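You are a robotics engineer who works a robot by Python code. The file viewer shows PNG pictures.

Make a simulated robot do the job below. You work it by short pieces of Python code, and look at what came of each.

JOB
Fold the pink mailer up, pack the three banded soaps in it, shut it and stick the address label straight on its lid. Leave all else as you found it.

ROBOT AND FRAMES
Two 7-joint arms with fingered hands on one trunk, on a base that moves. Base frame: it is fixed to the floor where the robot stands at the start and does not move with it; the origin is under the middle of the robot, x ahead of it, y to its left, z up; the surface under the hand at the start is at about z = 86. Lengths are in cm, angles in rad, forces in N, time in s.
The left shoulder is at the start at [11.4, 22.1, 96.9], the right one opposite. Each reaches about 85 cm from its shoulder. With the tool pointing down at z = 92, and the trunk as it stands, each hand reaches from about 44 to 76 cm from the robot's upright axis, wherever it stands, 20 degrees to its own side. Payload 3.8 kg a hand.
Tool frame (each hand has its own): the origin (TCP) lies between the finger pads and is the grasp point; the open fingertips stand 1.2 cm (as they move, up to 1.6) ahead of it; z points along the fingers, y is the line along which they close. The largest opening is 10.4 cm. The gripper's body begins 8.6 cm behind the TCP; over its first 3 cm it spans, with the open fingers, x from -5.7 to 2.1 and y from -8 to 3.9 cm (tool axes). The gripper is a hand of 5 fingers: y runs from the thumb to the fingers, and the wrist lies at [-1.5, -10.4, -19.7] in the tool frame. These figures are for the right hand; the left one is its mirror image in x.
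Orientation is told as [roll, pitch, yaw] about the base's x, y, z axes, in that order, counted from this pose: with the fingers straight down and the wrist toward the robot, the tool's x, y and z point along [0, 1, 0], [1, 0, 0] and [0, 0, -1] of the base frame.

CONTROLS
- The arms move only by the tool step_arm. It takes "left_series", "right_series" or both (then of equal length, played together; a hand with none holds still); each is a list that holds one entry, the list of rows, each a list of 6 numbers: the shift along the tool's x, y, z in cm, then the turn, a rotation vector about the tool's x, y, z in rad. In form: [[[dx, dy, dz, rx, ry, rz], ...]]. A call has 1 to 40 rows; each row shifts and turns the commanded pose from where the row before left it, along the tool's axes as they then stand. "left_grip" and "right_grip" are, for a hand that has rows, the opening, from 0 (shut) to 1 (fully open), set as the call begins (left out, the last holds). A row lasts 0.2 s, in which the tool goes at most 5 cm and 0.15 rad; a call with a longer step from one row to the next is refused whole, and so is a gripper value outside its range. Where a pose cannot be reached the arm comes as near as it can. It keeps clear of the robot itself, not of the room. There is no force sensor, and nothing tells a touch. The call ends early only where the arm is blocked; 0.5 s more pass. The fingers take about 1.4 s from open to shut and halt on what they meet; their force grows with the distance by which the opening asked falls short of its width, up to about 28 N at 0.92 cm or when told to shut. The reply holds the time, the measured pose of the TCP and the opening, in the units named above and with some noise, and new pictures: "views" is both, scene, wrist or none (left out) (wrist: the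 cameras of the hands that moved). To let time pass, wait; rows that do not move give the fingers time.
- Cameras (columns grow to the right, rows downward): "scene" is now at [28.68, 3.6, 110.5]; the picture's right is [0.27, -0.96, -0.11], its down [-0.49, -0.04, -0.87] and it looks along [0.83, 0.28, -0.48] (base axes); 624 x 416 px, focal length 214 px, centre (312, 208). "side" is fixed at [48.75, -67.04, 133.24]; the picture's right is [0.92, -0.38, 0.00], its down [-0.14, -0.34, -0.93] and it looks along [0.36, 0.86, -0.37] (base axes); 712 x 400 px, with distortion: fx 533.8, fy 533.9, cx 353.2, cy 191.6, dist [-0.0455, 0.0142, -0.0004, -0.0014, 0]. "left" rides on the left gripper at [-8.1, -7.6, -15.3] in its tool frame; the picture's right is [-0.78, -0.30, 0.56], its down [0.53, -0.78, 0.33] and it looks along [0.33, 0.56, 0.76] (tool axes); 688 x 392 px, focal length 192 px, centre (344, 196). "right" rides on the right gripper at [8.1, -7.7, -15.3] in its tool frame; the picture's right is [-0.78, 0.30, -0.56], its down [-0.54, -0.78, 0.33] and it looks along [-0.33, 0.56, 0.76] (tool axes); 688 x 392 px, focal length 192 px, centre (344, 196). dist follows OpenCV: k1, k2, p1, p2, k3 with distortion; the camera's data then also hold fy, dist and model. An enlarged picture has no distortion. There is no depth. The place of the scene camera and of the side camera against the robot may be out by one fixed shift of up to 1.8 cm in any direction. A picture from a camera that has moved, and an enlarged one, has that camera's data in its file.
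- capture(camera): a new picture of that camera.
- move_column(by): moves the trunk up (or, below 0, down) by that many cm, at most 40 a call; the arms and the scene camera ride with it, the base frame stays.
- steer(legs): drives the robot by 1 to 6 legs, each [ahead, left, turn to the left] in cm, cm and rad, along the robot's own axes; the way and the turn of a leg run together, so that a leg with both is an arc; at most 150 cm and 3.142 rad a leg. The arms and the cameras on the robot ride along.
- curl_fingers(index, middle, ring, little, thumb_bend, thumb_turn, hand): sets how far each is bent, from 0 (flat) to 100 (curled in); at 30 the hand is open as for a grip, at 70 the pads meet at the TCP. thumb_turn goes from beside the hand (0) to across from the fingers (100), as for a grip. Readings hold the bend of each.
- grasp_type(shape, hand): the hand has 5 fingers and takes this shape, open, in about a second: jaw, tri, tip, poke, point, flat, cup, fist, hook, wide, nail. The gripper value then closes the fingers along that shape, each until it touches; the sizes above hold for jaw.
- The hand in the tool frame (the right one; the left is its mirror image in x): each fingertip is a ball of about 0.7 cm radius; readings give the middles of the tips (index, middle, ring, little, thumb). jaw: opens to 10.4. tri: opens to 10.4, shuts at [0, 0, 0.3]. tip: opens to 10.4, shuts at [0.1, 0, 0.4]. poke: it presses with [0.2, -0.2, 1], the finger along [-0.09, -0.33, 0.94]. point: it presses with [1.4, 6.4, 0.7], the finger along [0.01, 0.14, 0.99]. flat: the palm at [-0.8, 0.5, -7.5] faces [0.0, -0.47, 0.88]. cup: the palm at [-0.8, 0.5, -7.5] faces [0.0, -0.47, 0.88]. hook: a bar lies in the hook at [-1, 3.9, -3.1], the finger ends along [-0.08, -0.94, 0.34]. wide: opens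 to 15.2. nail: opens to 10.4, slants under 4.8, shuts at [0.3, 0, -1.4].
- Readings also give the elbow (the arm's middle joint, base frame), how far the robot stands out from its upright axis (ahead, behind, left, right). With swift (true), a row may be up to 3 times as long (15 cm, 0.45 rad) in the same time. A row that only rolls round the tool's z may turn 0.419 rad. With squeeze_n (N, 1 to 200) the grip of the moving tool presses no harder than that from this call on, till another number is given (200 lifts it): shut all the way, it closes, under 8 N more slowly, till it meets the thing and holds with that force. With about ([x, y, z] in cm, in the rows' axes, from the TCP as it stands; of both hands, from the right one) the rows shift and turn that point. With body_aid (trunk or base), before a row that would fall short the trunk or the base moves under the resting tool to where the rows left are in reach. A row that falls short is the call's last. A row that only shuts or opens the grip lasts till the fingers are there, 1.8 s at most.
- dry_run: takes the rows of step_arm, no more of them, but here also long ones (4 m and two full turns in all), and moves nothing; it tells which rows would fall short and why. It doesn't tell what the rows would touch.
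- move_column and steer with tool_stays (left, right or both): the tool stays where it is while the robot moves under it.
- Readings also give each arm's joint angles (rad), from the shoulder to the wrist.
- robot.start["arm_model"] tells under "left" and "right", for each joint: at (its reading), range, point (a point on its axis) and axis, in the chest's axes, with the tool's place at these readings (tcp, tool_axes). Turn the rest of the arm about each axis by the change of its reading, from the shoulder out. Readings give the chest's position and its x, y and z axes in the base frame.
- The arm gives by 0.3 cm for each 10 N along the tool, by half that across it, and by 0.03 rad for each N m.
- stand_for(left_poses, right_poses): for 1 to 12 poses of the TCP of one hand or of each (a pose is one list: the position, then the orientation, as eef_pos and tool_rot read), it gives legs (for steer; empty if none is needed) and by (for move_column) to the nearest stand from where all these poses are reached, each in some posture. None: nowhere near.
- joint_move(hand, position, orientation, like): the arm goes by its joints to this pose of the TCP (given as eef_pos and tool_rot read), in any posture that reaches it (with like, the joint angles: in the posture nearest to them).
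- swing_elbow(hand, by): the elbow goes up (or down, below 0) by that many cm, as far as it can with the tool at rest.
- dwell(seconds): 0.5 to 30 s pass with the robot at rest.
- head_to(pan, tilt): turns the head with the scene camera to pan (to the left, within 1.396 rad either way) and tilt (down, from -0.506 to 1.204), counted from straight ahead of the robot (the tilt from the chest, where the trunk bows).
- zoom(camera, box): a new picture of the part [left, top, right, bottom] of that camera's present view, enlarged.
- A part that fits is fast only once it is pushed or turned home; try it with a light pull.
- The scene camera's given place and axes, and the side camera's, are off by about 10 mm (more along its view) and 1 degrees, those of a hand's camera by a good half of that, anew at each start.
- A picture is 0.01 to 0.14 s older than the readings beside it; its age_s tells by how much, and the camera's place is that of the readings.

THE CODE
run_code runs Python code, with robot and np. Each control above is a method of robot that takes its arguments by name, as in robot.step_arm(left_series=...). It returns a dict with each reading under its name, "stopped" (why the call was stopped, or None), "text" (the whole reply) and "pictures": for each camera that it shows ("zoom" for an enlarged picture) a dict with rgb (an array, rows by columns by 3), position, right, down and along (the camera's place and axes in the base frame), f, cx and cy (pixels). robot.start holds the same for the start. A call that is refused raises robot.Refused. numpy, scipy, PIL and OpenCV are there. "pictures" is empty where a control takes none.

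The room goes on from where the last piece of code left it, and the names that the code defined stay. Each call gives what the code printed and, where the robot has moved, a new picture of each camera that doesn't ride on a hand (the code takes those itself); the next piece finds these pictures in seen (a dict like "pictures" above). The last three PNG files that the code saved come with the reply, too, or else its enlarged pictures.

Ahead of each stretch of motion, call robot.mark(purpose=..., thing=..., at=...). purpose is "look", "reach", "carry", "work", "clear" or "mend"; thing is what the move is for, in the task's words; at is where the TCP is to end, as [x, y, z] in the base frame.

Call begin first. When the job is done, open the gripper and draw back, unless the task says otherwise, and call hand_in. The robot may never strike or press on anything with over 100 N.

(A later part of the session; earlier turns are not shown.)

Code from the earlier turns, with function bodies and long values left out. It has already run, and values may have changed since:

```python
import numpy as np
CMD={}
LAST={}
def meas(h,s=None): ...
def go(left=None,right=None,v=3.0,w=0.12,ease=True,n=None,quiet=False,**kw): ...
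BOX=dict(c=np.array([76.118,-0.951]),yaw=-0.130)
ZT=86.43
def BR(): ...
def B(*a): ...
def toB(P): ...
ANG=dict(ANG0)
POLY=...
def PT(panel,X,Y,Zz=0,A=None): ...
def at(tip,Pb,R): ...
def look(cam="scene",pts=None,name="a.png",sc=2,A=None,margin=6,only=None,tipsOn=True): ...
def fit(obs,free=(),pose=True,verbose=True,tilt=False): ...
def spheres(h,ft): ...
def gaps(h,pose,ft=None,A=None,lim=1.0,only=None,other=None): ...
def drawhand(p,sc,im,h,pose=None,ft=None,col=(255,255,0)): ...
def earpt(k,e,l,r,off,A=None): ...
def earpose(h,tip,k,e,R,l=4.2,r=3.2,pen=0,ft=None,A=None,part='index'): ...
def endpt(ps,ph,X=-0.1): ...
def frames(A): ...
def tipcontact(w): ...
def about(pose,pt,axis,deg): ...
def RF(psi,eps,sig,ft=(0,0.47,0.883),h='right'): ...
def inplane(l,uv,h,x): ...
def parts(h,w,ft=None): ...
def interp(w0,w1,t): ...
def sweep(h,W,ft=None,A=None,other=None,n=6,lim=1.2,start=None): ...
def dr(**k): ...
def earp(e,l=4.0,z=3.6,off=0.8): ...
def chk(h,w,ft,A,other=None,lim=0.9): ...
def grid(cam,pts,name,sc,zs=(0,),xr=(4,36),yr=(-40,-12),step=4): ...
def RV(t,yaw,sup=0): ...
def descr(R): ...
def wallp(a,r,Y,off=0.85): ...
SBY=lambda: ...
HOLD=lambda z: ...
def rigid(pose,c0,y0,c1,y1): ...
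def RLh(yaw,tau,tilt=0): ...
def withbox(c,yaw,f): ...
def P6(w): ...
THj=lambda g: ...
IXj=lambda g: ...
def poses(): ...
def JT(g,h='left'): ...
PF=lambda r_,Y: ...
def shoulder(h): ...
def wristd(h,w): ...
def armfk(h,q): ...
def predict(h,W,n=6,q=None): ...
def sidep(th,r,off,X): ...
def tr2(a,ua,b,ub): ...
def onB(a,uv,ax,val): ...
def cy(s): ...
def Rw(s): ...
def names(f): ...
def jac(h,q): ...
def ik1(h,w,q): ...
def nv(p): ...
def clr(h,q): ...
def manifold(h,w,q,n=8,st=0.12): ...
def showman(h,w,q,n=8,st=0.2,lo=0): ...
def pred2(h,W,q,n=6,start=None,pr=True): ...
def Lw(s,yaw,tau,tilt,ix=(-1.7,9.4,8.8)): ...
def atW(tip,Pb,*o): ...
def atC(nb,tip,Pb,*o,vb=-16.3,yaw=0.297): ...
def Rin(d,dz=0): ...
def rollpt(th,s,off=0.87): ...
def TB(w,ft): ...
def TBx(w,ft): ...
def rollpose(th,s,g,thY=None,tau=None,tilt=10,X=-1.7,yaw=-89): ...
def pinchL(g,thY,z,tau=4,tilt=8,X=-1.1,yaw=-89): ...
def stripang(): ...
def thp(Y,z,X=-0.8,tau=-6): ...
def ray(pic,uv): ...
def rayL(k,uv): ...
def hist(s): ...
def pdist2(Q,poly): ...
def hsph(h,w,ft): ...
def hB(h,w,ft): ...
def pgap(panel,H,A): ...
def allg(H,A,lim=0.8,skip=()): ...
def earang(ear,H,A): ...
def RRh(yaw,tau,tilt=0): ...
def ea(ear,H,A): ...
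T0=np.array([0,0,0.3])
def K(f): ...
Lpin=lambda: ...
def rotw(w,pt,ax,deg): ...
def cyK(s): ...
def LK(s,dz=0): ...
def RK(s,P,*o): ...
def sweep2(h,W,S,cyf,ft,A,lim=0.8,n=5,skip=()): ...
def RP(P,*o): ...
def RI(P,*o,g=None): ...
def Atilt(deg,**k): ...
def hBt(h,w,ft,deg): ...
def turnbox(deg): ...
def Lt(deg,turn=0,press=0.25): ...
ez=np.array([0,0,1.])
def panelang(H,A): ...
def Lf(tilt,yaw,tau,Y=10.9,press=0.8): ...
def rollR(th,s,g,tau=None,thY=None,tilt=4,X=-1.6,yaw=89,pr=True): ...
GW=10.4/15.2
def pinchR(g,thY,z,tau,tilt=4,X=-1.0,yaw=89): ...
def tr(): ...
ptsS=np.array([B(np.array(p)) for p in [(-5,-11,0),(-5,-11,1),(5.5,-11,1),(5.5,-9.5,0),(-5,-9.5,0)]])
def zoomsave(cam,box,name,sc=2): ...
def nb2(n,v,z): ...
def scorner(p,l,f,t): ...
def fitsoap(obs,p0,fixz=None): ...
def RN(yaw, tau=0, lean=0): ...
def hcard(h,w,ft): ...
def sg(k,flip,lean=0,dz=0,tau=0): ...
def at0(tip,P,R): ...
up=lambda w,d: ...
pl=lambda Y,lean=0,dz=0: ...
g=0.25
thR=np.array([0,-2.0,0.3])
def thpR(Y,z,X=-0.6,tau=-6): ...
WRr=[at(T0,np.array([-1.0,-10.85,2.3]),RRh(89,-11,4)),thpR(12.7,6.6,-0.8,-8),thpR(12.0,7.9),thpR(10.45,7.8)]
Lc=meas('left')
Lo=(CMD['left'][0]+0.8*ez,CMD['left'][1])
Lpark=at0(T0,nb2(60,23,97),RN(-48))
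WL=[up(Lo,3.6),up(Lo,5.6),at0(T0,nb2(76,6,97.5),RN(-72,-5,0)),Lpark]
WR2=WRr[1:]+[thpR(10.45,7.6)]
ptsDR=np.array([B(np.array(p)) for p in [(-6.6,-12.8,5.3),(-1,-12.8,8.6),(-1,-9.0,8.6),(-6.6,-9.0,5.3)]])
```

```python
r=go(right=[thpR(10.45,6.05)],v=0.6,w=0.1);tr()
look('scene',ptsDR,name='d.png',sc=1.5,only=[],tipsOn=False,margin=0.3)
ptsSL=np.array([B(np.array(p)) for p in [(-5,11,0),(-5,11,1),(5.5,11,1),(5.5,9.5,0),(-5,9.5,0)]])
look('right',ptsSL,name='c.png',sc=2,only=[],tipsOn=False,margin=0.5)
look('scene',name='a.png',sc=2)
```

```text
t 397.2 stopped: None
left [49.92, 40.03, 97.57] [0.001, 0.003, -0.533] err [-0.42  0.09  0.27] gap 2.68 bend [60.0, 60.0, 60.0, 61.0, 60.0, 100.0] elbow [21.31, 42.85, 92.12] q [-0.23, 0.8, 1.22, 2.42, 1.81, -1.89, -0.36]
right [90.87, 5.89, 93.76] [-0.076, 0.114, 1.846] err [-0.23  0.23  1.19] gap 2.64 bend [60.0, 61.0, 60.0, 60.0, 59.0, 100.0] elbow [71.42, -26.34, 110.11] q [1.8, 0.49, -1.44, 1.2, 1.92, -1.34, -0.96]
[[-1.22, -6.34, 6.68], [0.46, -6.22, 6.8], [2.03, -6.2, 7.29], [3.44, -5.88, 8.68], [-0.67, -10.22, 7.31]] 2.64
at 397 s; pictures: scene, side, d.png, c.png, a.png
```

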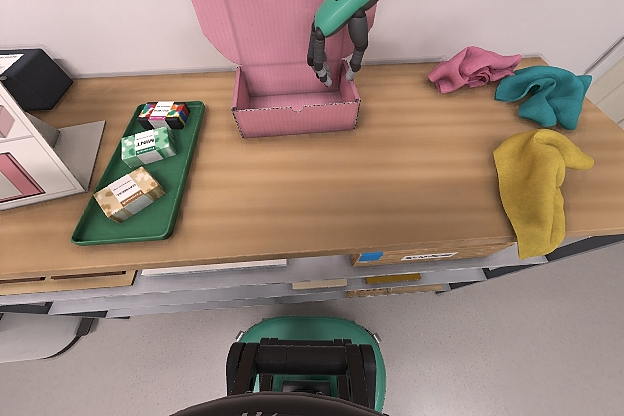

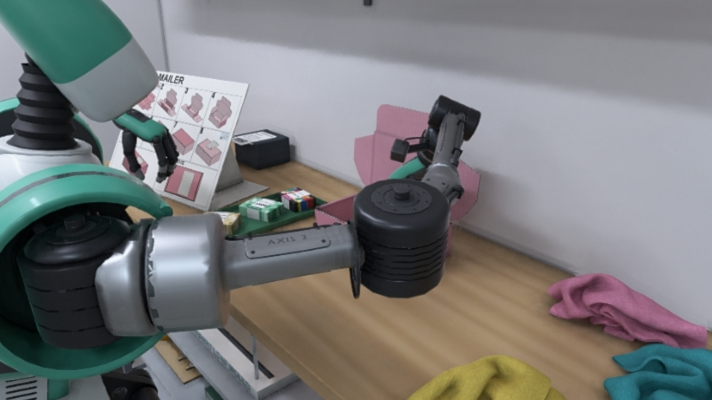

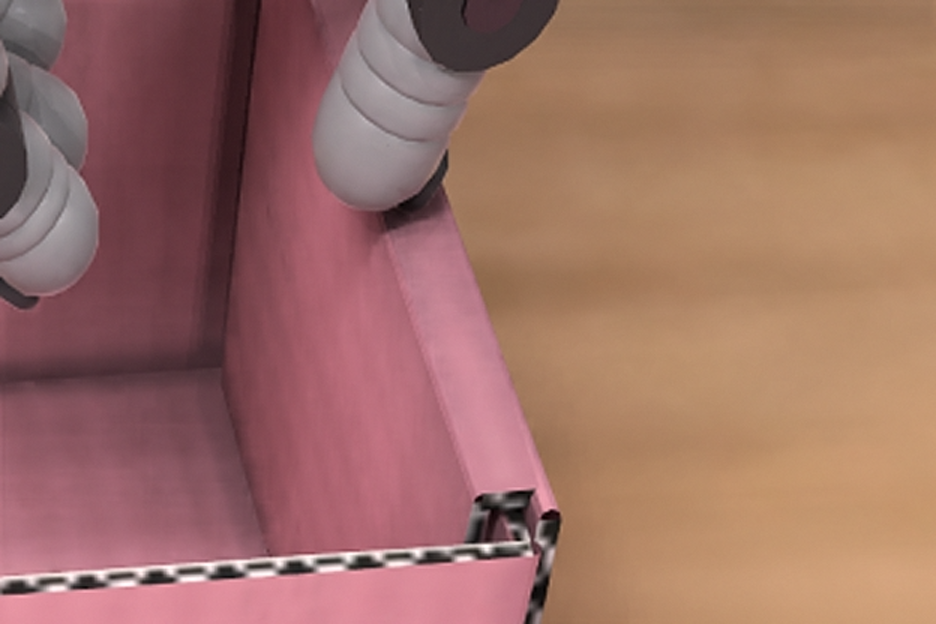

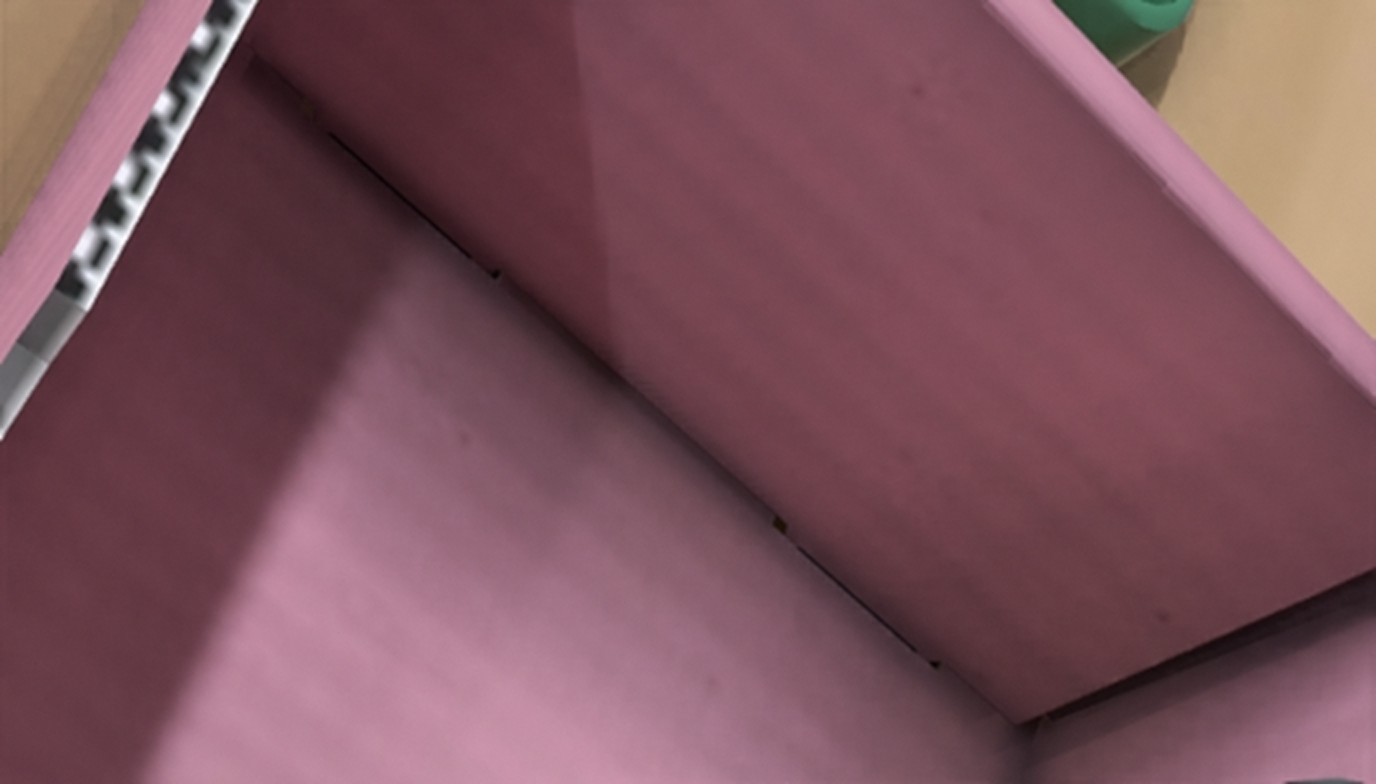

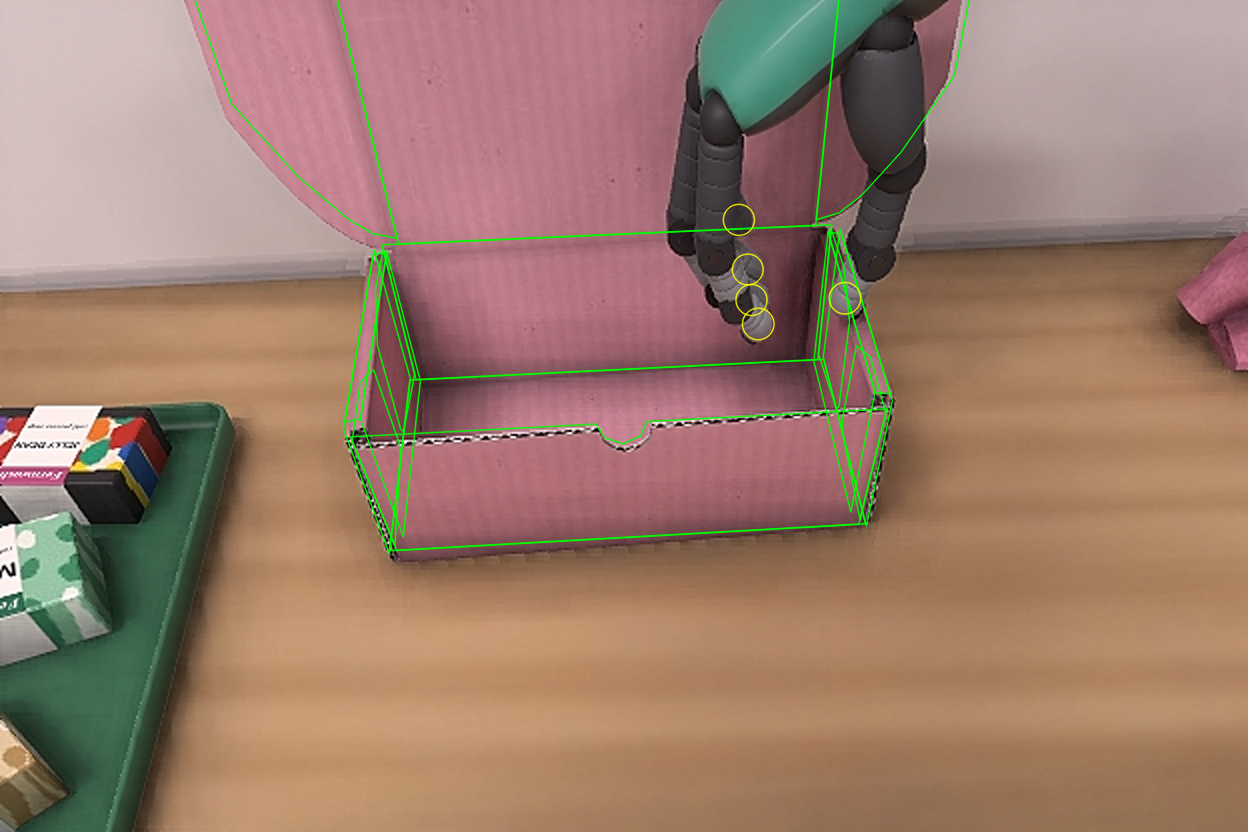

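```python
import inspect
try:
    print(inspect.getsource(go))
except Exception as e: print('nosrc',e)
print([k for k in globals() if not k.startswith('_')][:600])
r=robot.capture(camera='scene'); 
from PIL import Image
Image.fromarray(r['pictures']['scene']['rgb']).resize((1248,832),Image.LANCZOS).save('a.png')
r=robot.capture(camera='side')
Image.fromarray(r['pictures']['side']['rgb']).resize((1424,800),Image.LANCZOS).save('b.png')
print(r['text'][:2500])
```

```text
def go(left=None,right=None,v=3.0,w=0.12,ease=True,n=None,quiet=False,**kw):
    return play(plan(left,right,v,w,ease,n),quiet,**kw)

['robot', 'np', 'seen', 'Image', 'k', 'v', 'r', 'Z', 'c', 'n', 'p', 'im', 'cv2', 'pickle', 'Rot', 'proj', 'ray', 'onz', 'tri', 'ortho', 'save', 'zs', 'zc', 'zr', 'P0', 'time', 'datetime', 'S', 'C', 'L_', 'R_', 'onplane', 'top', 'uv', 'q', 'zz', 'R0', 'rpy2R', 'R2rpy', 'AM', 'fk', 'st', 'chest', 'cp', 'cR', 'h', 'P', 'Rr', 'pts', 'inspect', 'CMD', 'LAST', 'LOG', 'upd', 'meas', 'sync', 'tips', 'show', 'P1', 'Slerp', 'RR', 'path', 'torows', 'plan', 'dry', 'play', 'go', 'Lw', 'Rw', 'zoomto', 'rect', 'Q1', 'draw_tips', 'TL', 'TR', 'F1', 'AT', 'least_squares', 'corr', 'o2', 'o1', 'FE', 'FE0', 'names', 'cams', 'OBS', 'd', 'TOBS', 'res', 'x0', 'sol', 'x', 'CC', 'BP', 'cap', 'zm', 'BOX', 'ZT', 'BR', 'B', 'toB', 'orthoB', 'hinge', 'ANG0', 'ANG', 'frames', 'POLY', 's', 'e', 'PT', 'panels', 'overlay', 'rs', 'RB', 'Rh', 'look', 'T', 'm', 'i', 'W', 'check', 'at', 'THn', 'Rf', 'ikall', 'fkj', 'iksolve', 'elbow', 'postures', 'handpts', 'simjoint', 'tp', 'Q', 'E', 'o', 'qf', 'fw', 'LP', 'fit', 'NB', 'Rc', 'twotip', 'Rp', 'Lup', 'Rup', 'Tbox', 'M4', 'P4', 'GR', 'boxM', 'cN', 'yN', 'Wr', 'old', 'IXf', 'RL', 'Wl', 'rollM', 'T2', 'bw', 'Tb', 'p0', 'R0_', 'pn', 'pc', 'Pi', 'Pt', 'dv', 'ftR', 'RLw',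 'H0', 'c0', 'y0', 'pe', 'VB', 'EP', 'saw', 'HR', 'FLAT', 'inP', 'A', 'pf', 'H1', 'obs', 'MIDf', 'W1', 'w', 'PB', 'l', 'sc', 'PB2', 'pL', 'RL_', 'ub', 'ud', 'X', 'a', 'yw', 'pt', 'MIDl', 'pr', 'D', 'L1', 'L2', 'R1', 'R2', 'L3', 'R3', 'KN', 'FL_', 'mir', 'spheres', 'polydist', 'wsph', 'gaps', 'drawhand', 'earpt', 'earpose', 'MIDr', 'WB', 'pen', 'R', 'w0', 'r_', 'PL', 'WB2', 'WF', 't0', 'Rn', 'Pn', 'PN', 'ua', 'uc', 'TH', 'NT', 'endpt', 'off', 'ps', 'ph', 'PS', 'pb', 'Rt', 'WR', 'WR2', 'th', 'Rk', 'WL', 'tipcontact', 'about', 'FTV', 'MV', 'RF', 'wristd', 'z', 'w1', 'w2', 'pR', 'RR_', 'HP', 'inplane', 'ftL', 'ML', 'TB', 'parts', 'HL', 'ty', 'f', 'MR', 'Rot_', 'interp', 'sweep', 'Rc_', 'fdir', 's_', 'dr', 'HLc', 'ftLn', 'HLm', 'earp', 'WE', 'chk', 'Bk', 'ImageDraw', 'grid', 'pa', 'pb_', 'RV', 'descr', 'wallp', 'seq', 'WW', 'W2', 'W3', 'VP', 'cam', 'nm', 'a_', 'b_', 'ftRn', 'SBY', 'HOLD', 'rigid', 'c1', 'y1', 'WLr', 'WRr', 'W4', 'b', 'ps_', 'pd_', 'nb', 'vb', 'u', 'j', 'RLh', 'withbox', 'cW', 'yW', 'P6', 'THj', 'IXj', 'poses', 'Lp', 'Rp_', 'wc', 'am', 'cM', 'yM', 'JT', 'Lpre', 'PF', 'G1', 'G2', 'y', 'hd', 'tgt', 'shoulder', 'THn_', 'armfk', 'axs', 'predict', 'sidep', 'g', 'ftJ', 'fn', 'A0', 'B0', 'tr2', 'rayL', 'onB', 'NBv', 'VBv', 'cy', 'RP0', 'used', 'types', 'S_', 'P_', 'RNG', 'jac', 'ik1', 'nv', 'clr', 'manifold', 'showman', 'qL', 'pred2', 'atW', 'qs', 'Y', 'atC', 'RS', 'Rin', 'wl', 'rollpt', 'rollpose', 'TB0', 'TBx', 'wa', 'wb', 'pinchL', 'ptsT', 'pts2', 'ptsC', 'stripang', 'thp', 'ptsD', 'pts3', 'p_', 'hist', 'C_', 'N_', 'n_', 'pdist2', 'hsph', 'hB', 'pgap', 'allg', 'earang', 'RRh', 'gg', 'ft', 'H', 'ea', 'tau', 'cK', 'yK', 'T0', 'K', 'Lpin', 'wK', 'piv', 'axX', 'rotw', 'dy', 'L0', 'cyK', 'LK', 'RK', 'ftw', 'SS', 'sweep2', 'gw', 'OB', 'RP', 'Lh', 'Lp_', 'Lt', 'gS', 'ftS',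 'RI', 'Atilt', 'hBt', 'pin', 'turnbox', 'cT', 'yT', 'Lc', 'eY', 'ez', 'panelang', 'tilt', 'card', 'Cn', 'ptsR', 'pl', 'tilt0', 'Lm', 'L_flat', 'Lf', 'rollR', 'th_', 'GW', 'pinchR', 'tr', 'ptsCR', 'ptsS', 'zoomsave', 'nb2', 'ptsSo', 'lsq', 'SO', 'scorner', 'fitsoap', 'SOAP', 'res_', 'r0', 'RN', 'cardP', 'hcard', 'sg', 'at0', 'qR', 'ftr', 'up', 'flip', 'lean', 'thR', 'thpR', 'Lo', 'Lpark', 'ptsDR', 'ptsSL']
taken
at 397 s; pictures: a.png, b.png
```

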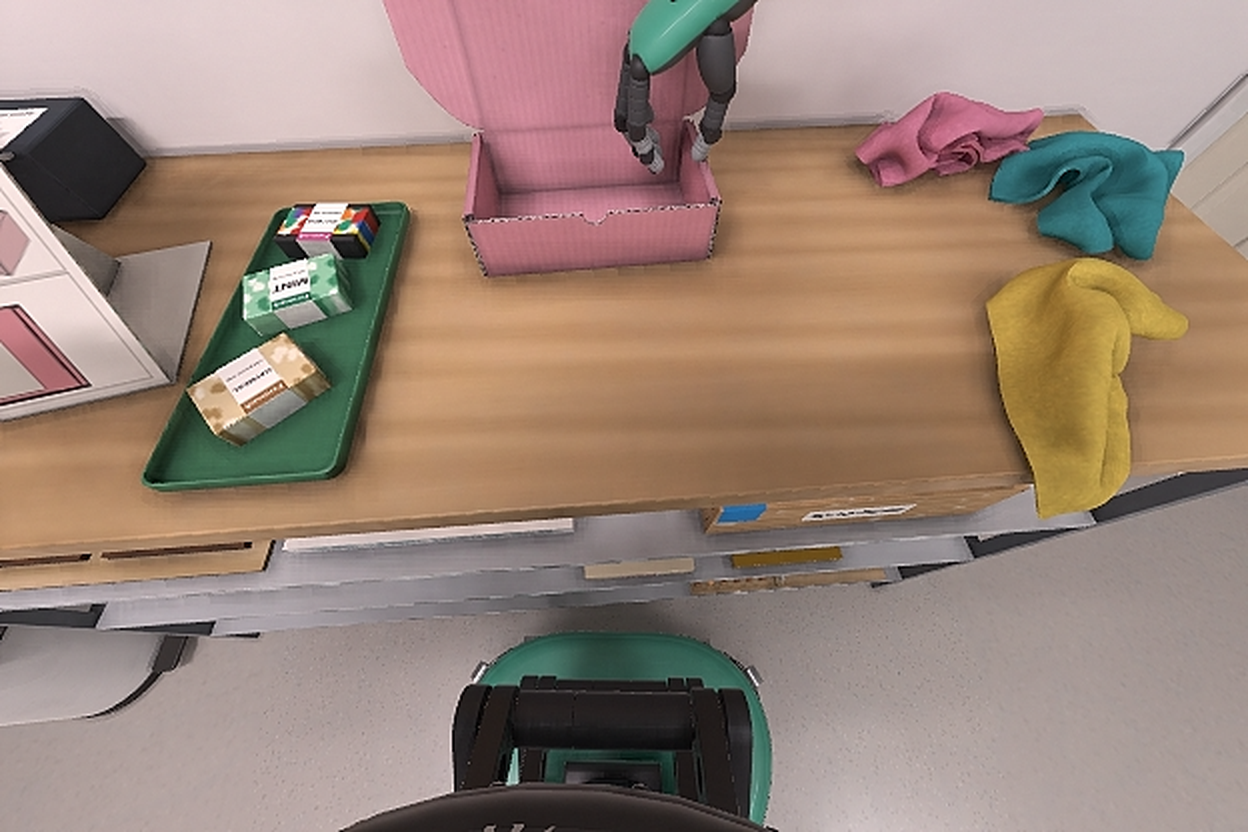

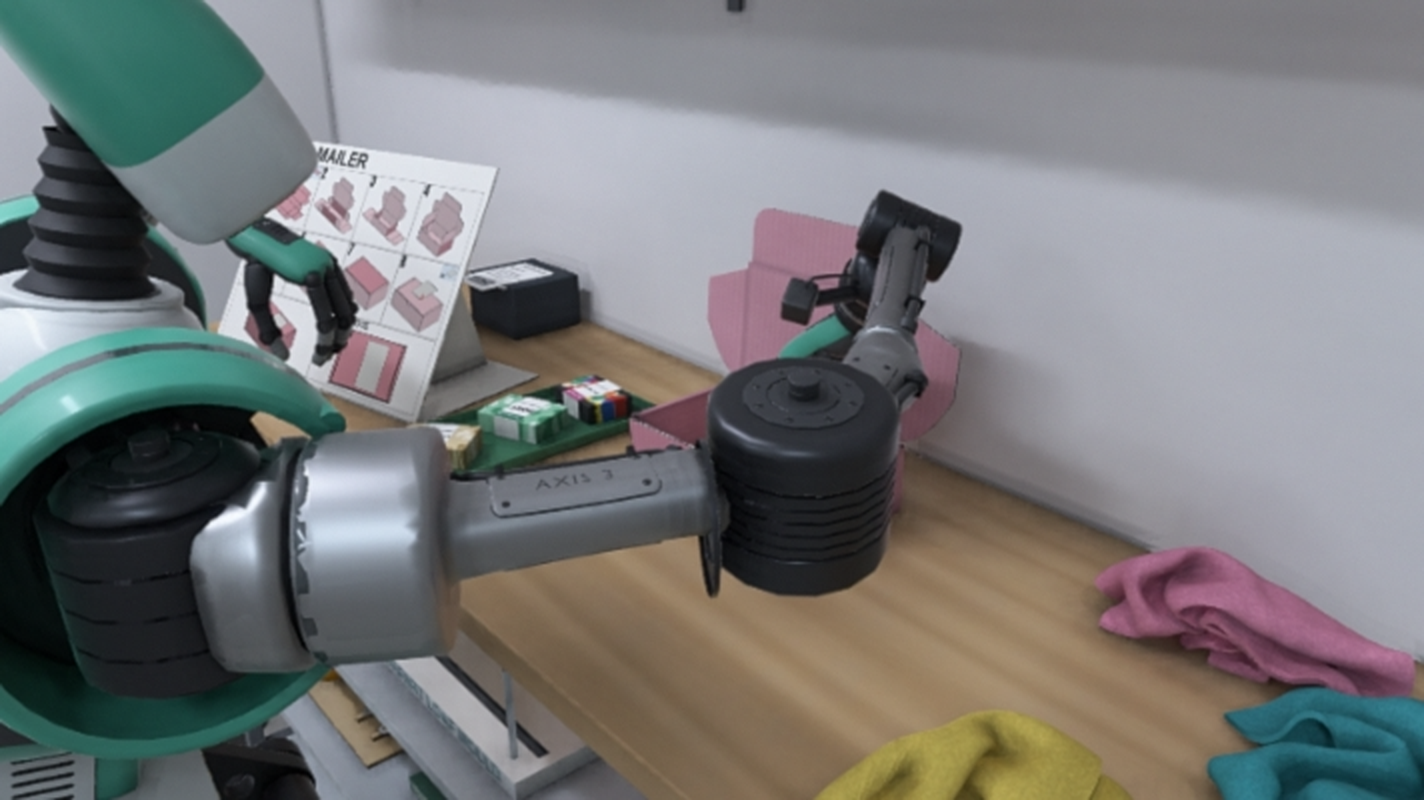

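```python
pL=B(np.array([[-7,9,0],[-7,12,7],[7,12,7],[7,9,0]]))
look('scene',pL,'a.png',sc=2,only=[],tipsOn=False)
pAll=B(np.array([[-7.5,-12,0],[-7.5,12,7],[7,12,7],[7,-12,7],[-7.5,12,0]]))
look('scene',pAll,'b.png',sc=2.4,only=['F','sL','sR','iL','iR'],tipsOn=True)
look('left',pAll,'c.png',sc=2,only=[],tipsOn=False)
print(POLY.keys()); tr()
```

```text
dict_keys(['base', 'F', 'Bk', 'lid', 'flap', 'eBL', 'eFL', 'oL', 'sL', 'iL', 'wL', 'eBR', 'eFR', 'oR', 'sR', 'iR', 'wR'])
[[-1.22, -6.34, 6.68], [0.46, -6.22, 6.8], [2.03, -6.2, 7.29], [3.44, -5.88, 8.68], [-0.67, -10.22, 7.31]] 2.64
at 397 s; pictures: a.png, b.png, c.png
```

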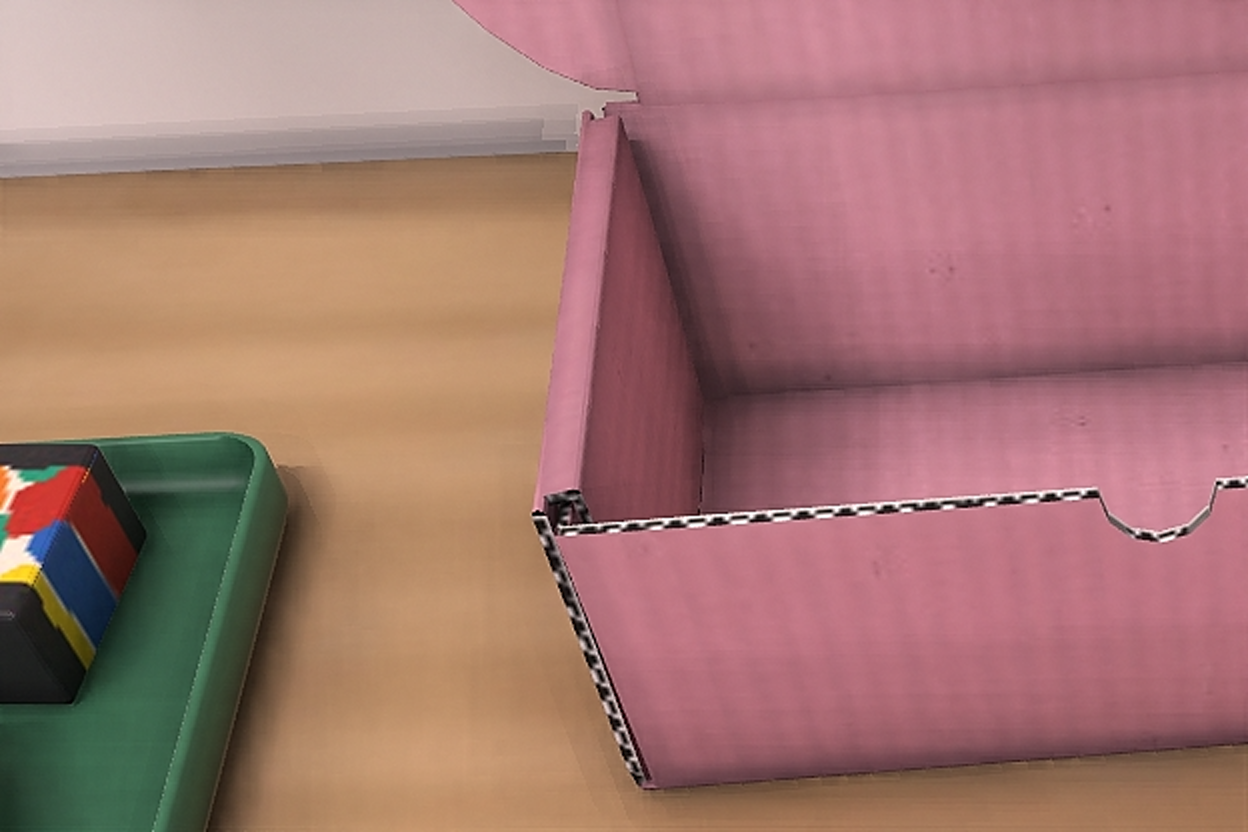

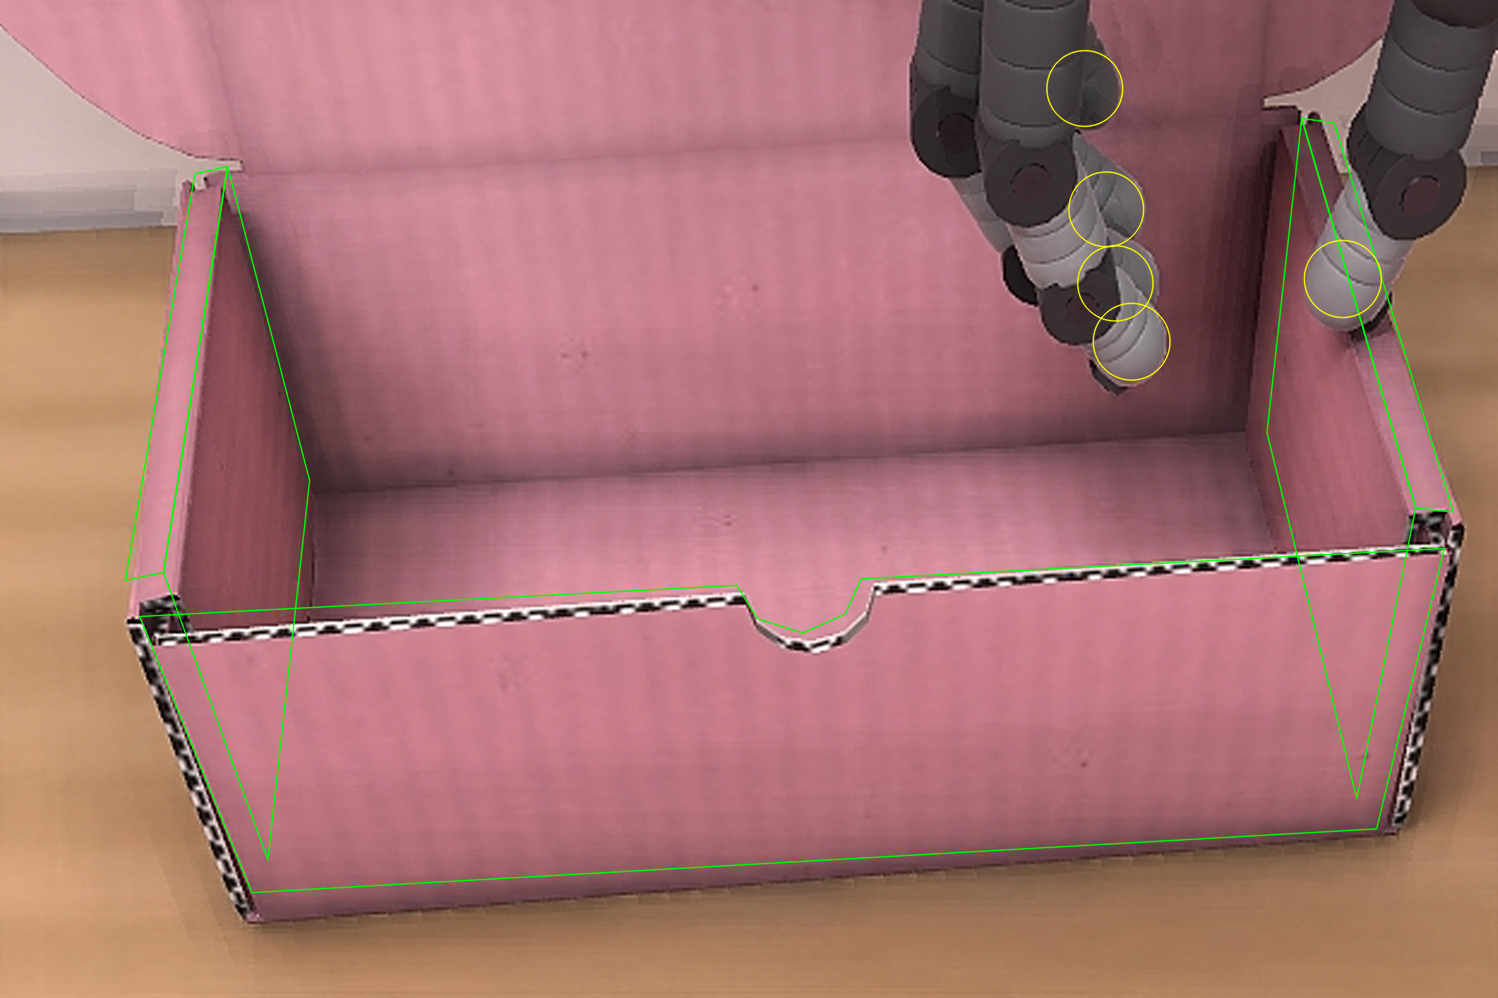

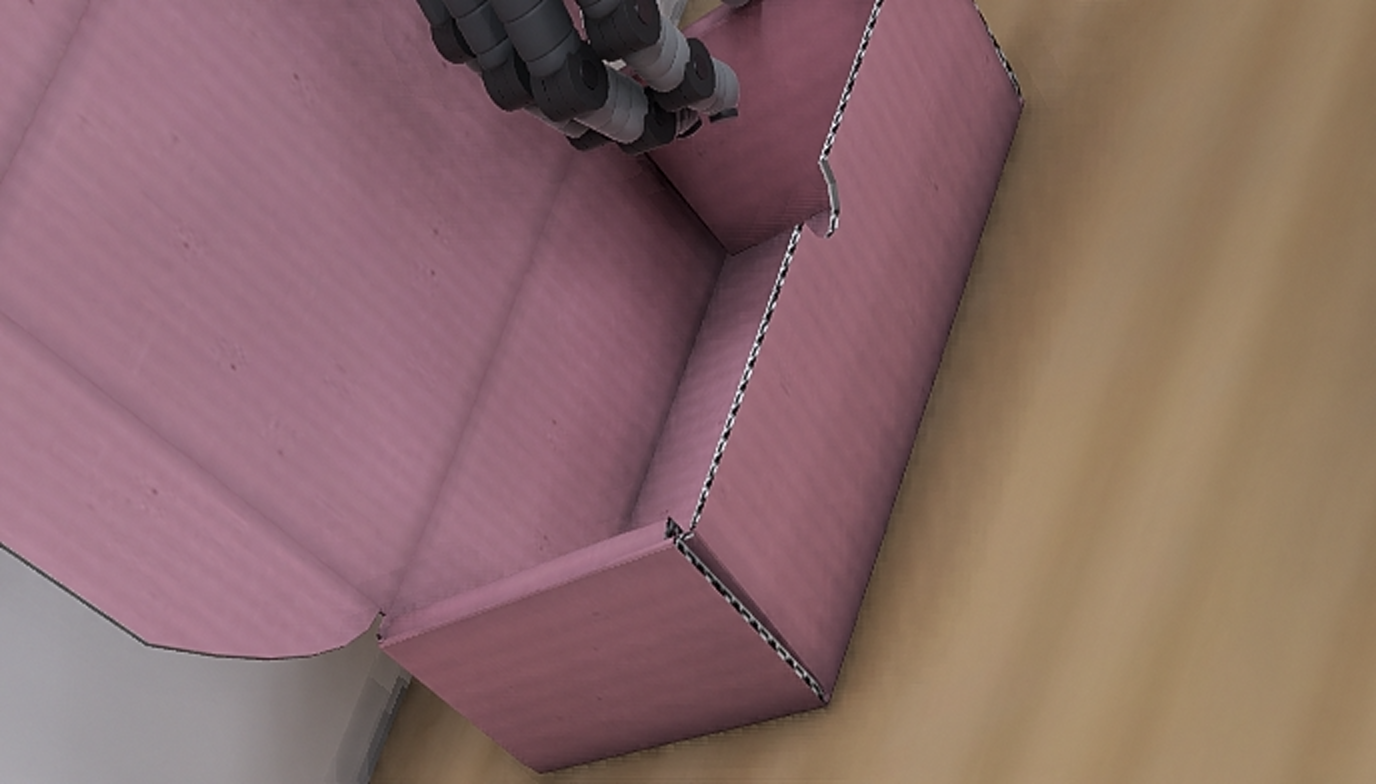

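```python
for k in ['base','F','Bk','oL','sL','iL','lid','flap','wL','eFL']: print(k,np.round(POLY[k],2).tolist())
print(np.round(PT('F',*POLY['F'][0]),2), np.round(PT('sL',*POLY['sL'][0]),2))
```

```text
base [[-6.62, -11.33], [-6.62, 11.33], [6.62, 11.33], [6.62, -11.33]]
F [[-6.62, -11.0], [-6.62, 11.0], [-13.1, 11.0], [-13.1, 1.05], [-12.4, 0.75], [-12.05, 0.0], [-12.4, -0.75], [-13.1, -1.05], [-13.1, -11.0]]
Bk [[6.62, -11.0], [6.62, 11.0], [13.1, 11.0], [13.1, -11.0]]
oL [[-6.8, 11.33], [6.8, 11.33], [6.8, 17.8], [-6.8, 17.8]]
sL [[-6.35, 17.8], [6.35, 17.8], [6.35, 18.48], [-6.35, 18.48]]
iL [[-6.35, 18.48], [6.35, 18.48], [6.05, 24.78], [-6.05, 24.78]]
lid [[13.1, -10.2], [13.1, 10.2], [26.0, 10.2], [26.0, -10.2]]
flap [[26.0, -9.72], [26.0, 9.72], [30.0, 9.72], [31.4, 9.1], [32.0, 7.7], [32.0, -7.7], [31.4, -9.1], [30.0, -9.72]]
wL [[13.35, 10.2], [13.6, 11.3], [14.3, 12.3], [16.0, 13.9], [18.8, 15.75], [23.4, 15.75], [25.35, 10.2]]
eFL [[-6.92, 11.0], [-12.9, 11.0], [-12.65, 14.7], [-11.3, 17.2], [-7.3, 17.2], [-6.92, 16.8]]
[ -6.62 -11.     0.  ] [-6.35 11.33  6.47]
at 397 s; pictures: none, as the robot has not moved
```

```python
obs=[('b',(252,918),'oL',-6.8,11.33),('b',(1399,829),'oR',-6.8,-11.33),('b',(135,622),'oL',-6.8,17.8),('b',(1458,526),'oR',-6.8,-17.8),
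('b',(158,640),'F',-13.1,11.0),('b',(1442,549),'F',-13.1,-11.0),('b',(809,648),'F',-12.05,0),('b',(186,184),'oL',6.8,17.8),
('c',(827,704),'oL',-6.8,11.33),('c',(540,772),'oL',6.8,11.33),('c',(677,540),'oL',-6.8,17.8),('c',(382,644),'oL',6.8,17.8),('c',(1023,100),'oR',-6.8,-11.33)]
ANG['sR']=90;ANG['iR']=90
old=dict(BOX)
fit(obs,free=('F','oL','oR'))
print(nv(np.r_[BOX['c'],0]), toB(np.r_[old['c'],ZT]))
fit(obs[:8],free=('F','oL','oR'))
fit(obs,free=('F','oL','oR'))
tr()
```

```text
BOX [88.7  13.75] 0.3373 {'F': 84.9, 'oL': 90.8, 'oR': 91.8} res [0.28 0.17 0.08 0.07 0.15 0.25 0.14 0.01 0.06 0.29 0.13 0.17 0.04]
[ 88.746 -13.489   0.   ] [ 0.434 -0.024  0.   ]
BOX [88.86 13.82] 0.3364 {'F': 83.5, 'oL': 90.8, 'oR': 91.4} res [0.23 0.07 0.04 0.03 0.17 0.22 0.12 0.1 ]
BOX [88.7  13.75] 0.3373 {'F': 84.9, 'oL': 90.8, 'oR': 91.8} res [0.28 0.17 0.08 0.07 0.15 0.25 0.14 0.01 0.06 0.29 0.13 0.17 0.04]
[[-0.99, -6.32, 6.68], [0.69, -6.26, 6.8], [2.26, -6.29, 7.29], [3.67, -6.02, 8.68], [-0.57, -10.22, 7.31]] 2.64
at 397 s; pictures: none, as the robot has not moved
```

```python
print(thR)
def thpRL(Y,z,X=-0.6,tau=-6): return at(thR,np.array([X,Y,z]),RRh(89,tau,4))
W=[up(CMD['right'],2.4),thpRL(-7,9.6),thpRL(8.5,9.6),thpRL(10.3,8.6),thpRL(10.3,7.2)]
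qR=np.array(LAST['right_joint angles'])
pred2('right',W,qR)
for w in W: print(allg(hB('right',w,LAST['right_fingertips']),ANG,1.2))
dr(right=W)
```

```text
[ 0.  -2.   0.3]
0 el [ 60.2 -46.2 110.4] wr [ 88.5 -30.3 115.7] [ 1.81  0.48 -1.42  1.17  1.94 -1.37 -0.98] clr [9. 9. 9. 9.] 
1 el [ 61.1 -44.1 111.1] wr [ 88.5 -26.8 116.9] [ 1.84  0.41 -1.42  1.14  1.94 -1.37 -0.96] clr [9. 9. 9. 9.] 
2 el [ 63.2 -32.4 112. ] wr [ 88.  -11.3 116.9] [ 1.87 -0.   -1.45  0.87  1.91 -1.29 -0.83] clr [9. 9. 9. 9.] 
3 el [ 63.2 -30.8 111.6] wr [ 87.9  -9.5 115.9] [ 1.86 -0.06 -1.46  0.82  1.9  -1.28 -0.84] clr [9. 9. 9. 9.] 
4 el [ 63.2 -31.  110.9] wr [ 88.   -9.5 114.5] [ 1.83 -0.05 -1.47  0.84  1.89 -1.25 -0.84] clr [9. 9. 9. 9.] 
{}
{}
{}
{}
{'oL': (0.5, 'thumb'), 'sL': (-0.0, 'thumb'), 'iL': (-0.0, 'thumb')}
every row is in reach
right fingertips at the last pose, as now bent (base frame): [[83.0, 26.7, 93.0], [84.6, 27.3, 93.2], [86.1, 27.9, 93.7], [87.3, 28.6, 95.0], [84.9, 23.2, 93.6]]
['every row is in reach']
at 397 s; pictures: scene, side
```

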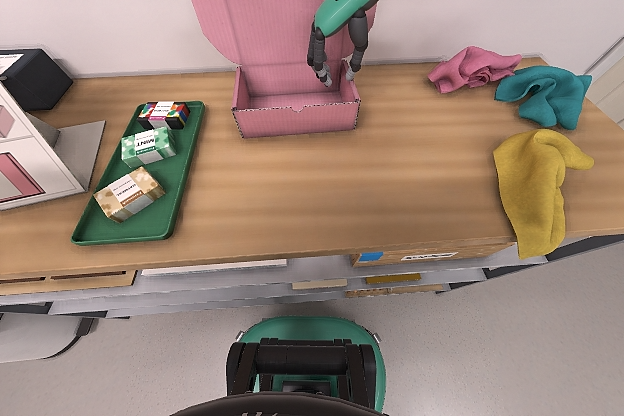

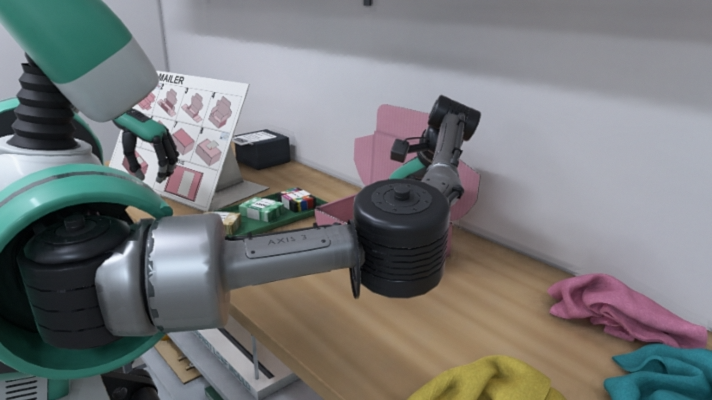

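```python
W=[up(CMD['right'],2.4),thpRL(-7,9.6),thpRL(8.0,9.6),thpRL(10.35,8.6),thpRL(10.35,7.75)]
robot.mark(purpose='reach',thing='left wall of the pink mailer',at=W[-1][0].tolist())
go(right=W,v=3.0,quiet=True); tr()
look('scene',pAll,'a.png',sc=2.4,only=[],tipsOn=True)
look('scene',B(np.array([[-7,9,5],[-7,12,9],[3,12,9],[3,9,5]])),'b.png',sc=2,only=[],tipsOn=False)
pRc=B(np.array([[-7.3,-10,5],[-7.3,-12,7.5],[-6,-12,7.5]]))
look('scene',pRc,'c.png',sc=2,only=[],tipsOn=False)
```

```text
[[-1.1, 14.37, 7.01], [0.66, 14.31, 7.14], [2.23, 14.32, 7.62], [3.65, 14.63, 9.01], [-0.66, 10.36, 7.62]] 2.46
at 400 s; pictures: scene, side, a.png, b.png, c.png
```

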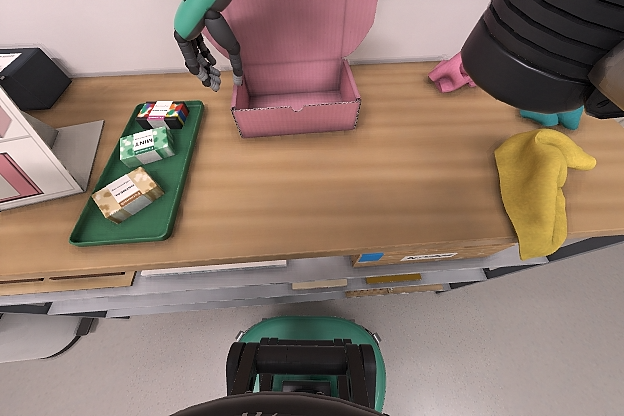

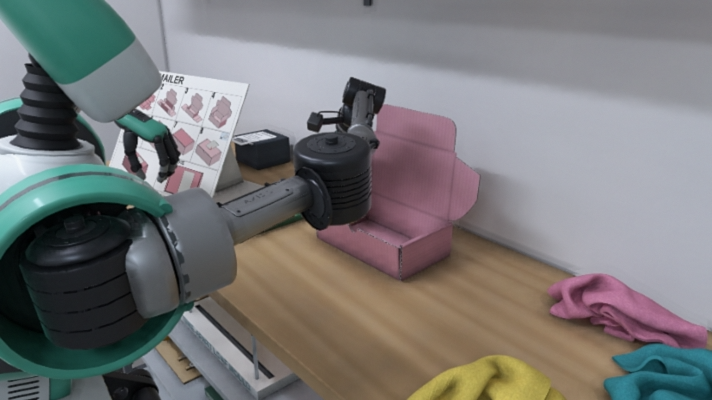

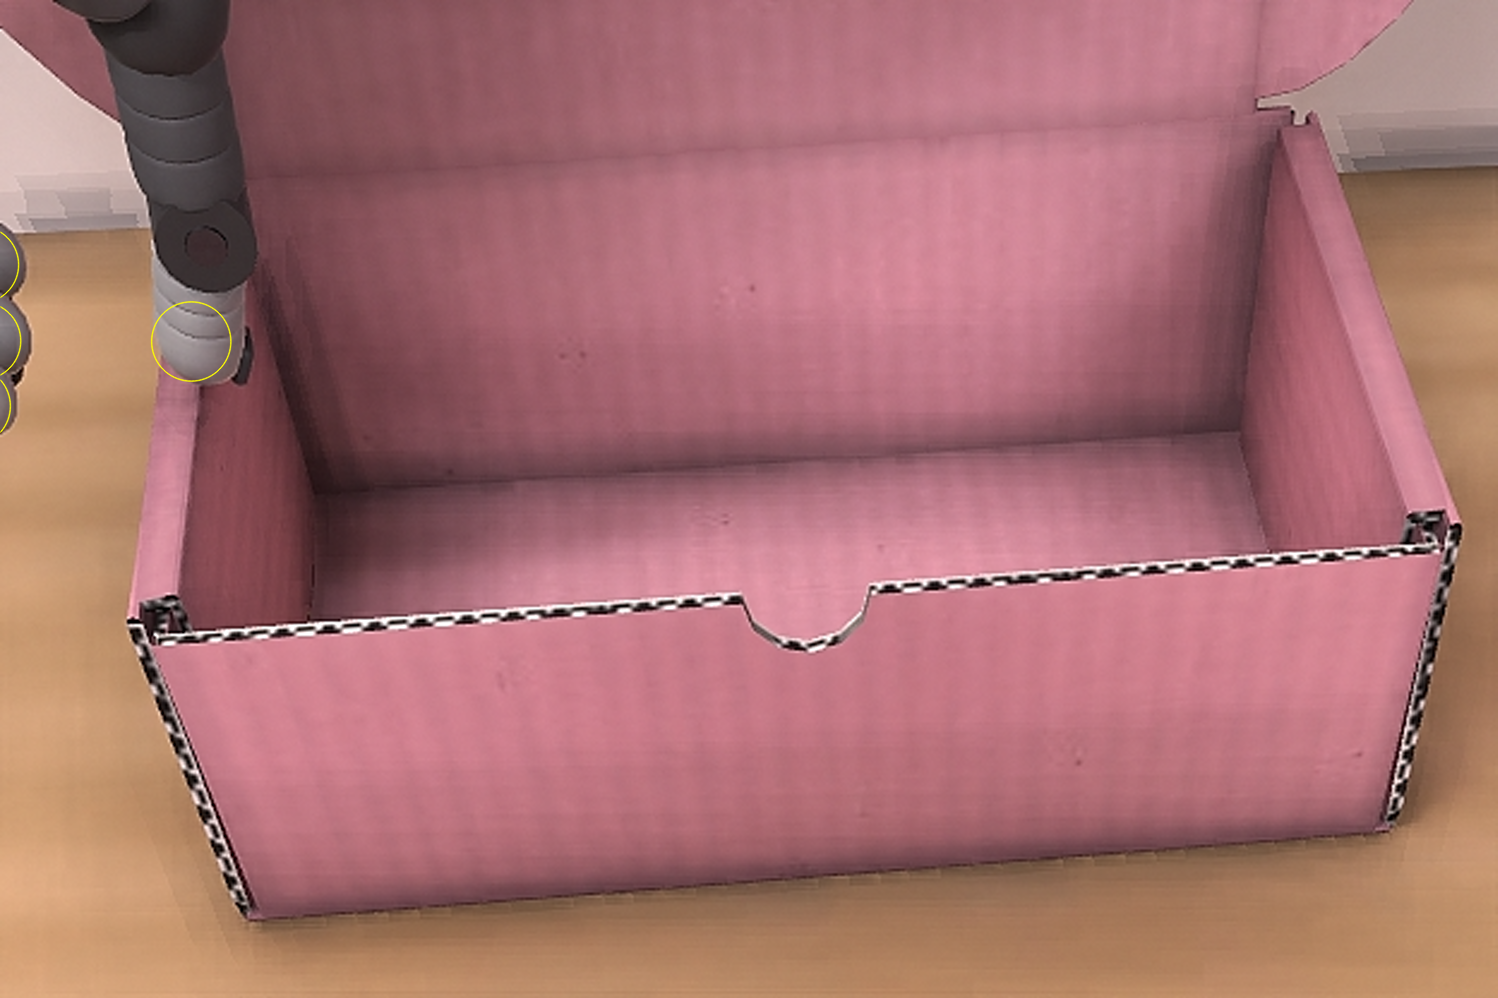

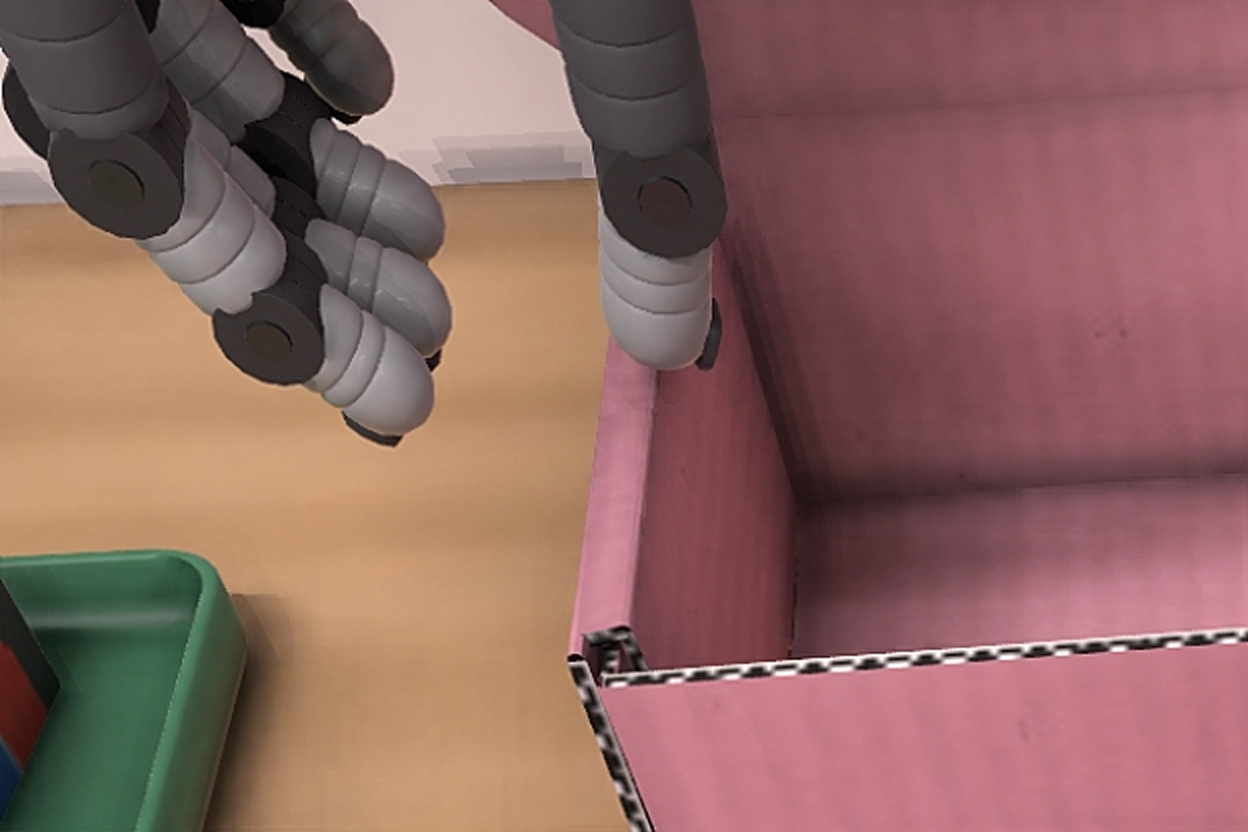

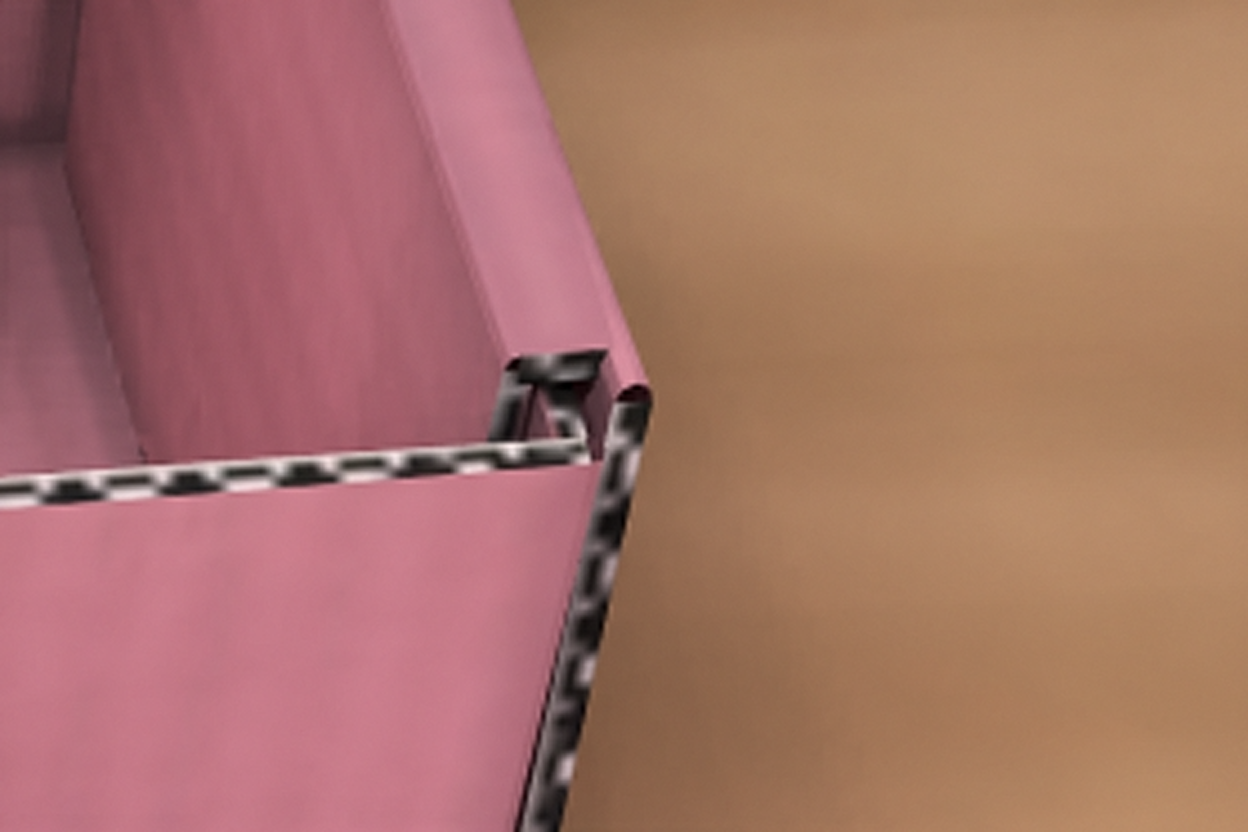

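```python
W=[thpRL(10.5,7.3),thpRL(10.45,6.15)]
robot.mark(purpose='work',thing='left wall of the pink mailer: press its tabs home',at=W[-1][0].tolist())
go(right=W,v=0.45,quiet=True); tr()
look('scene',pAll,'a.png',sc=2.4,only=[],tipsOn=False)
look('scene',B(np.array([[-7,9,5],[-7,12,9],[3,12,9],[3,9,5]])),'b.png',sc=2,only=[],tipsOn=False)
pLc=B(np.array([[-7.3,10,5],[-7.3,12,7.5],[-6,12,7.5]]))
look('scene',pLc,'c.png',sc=2,only=[],tipsOn=False)
```

```text
[[-1.21, 14.4, 5.52], [0.56, 14.35, 5.65], [2.13, 14.36, 6.13], [3.55, 14.66, 7.52], [-0.77, 10.39, 6.13]] 2.77
at 401 s; pictures: scene, side, a.png, b.png, c.png
```

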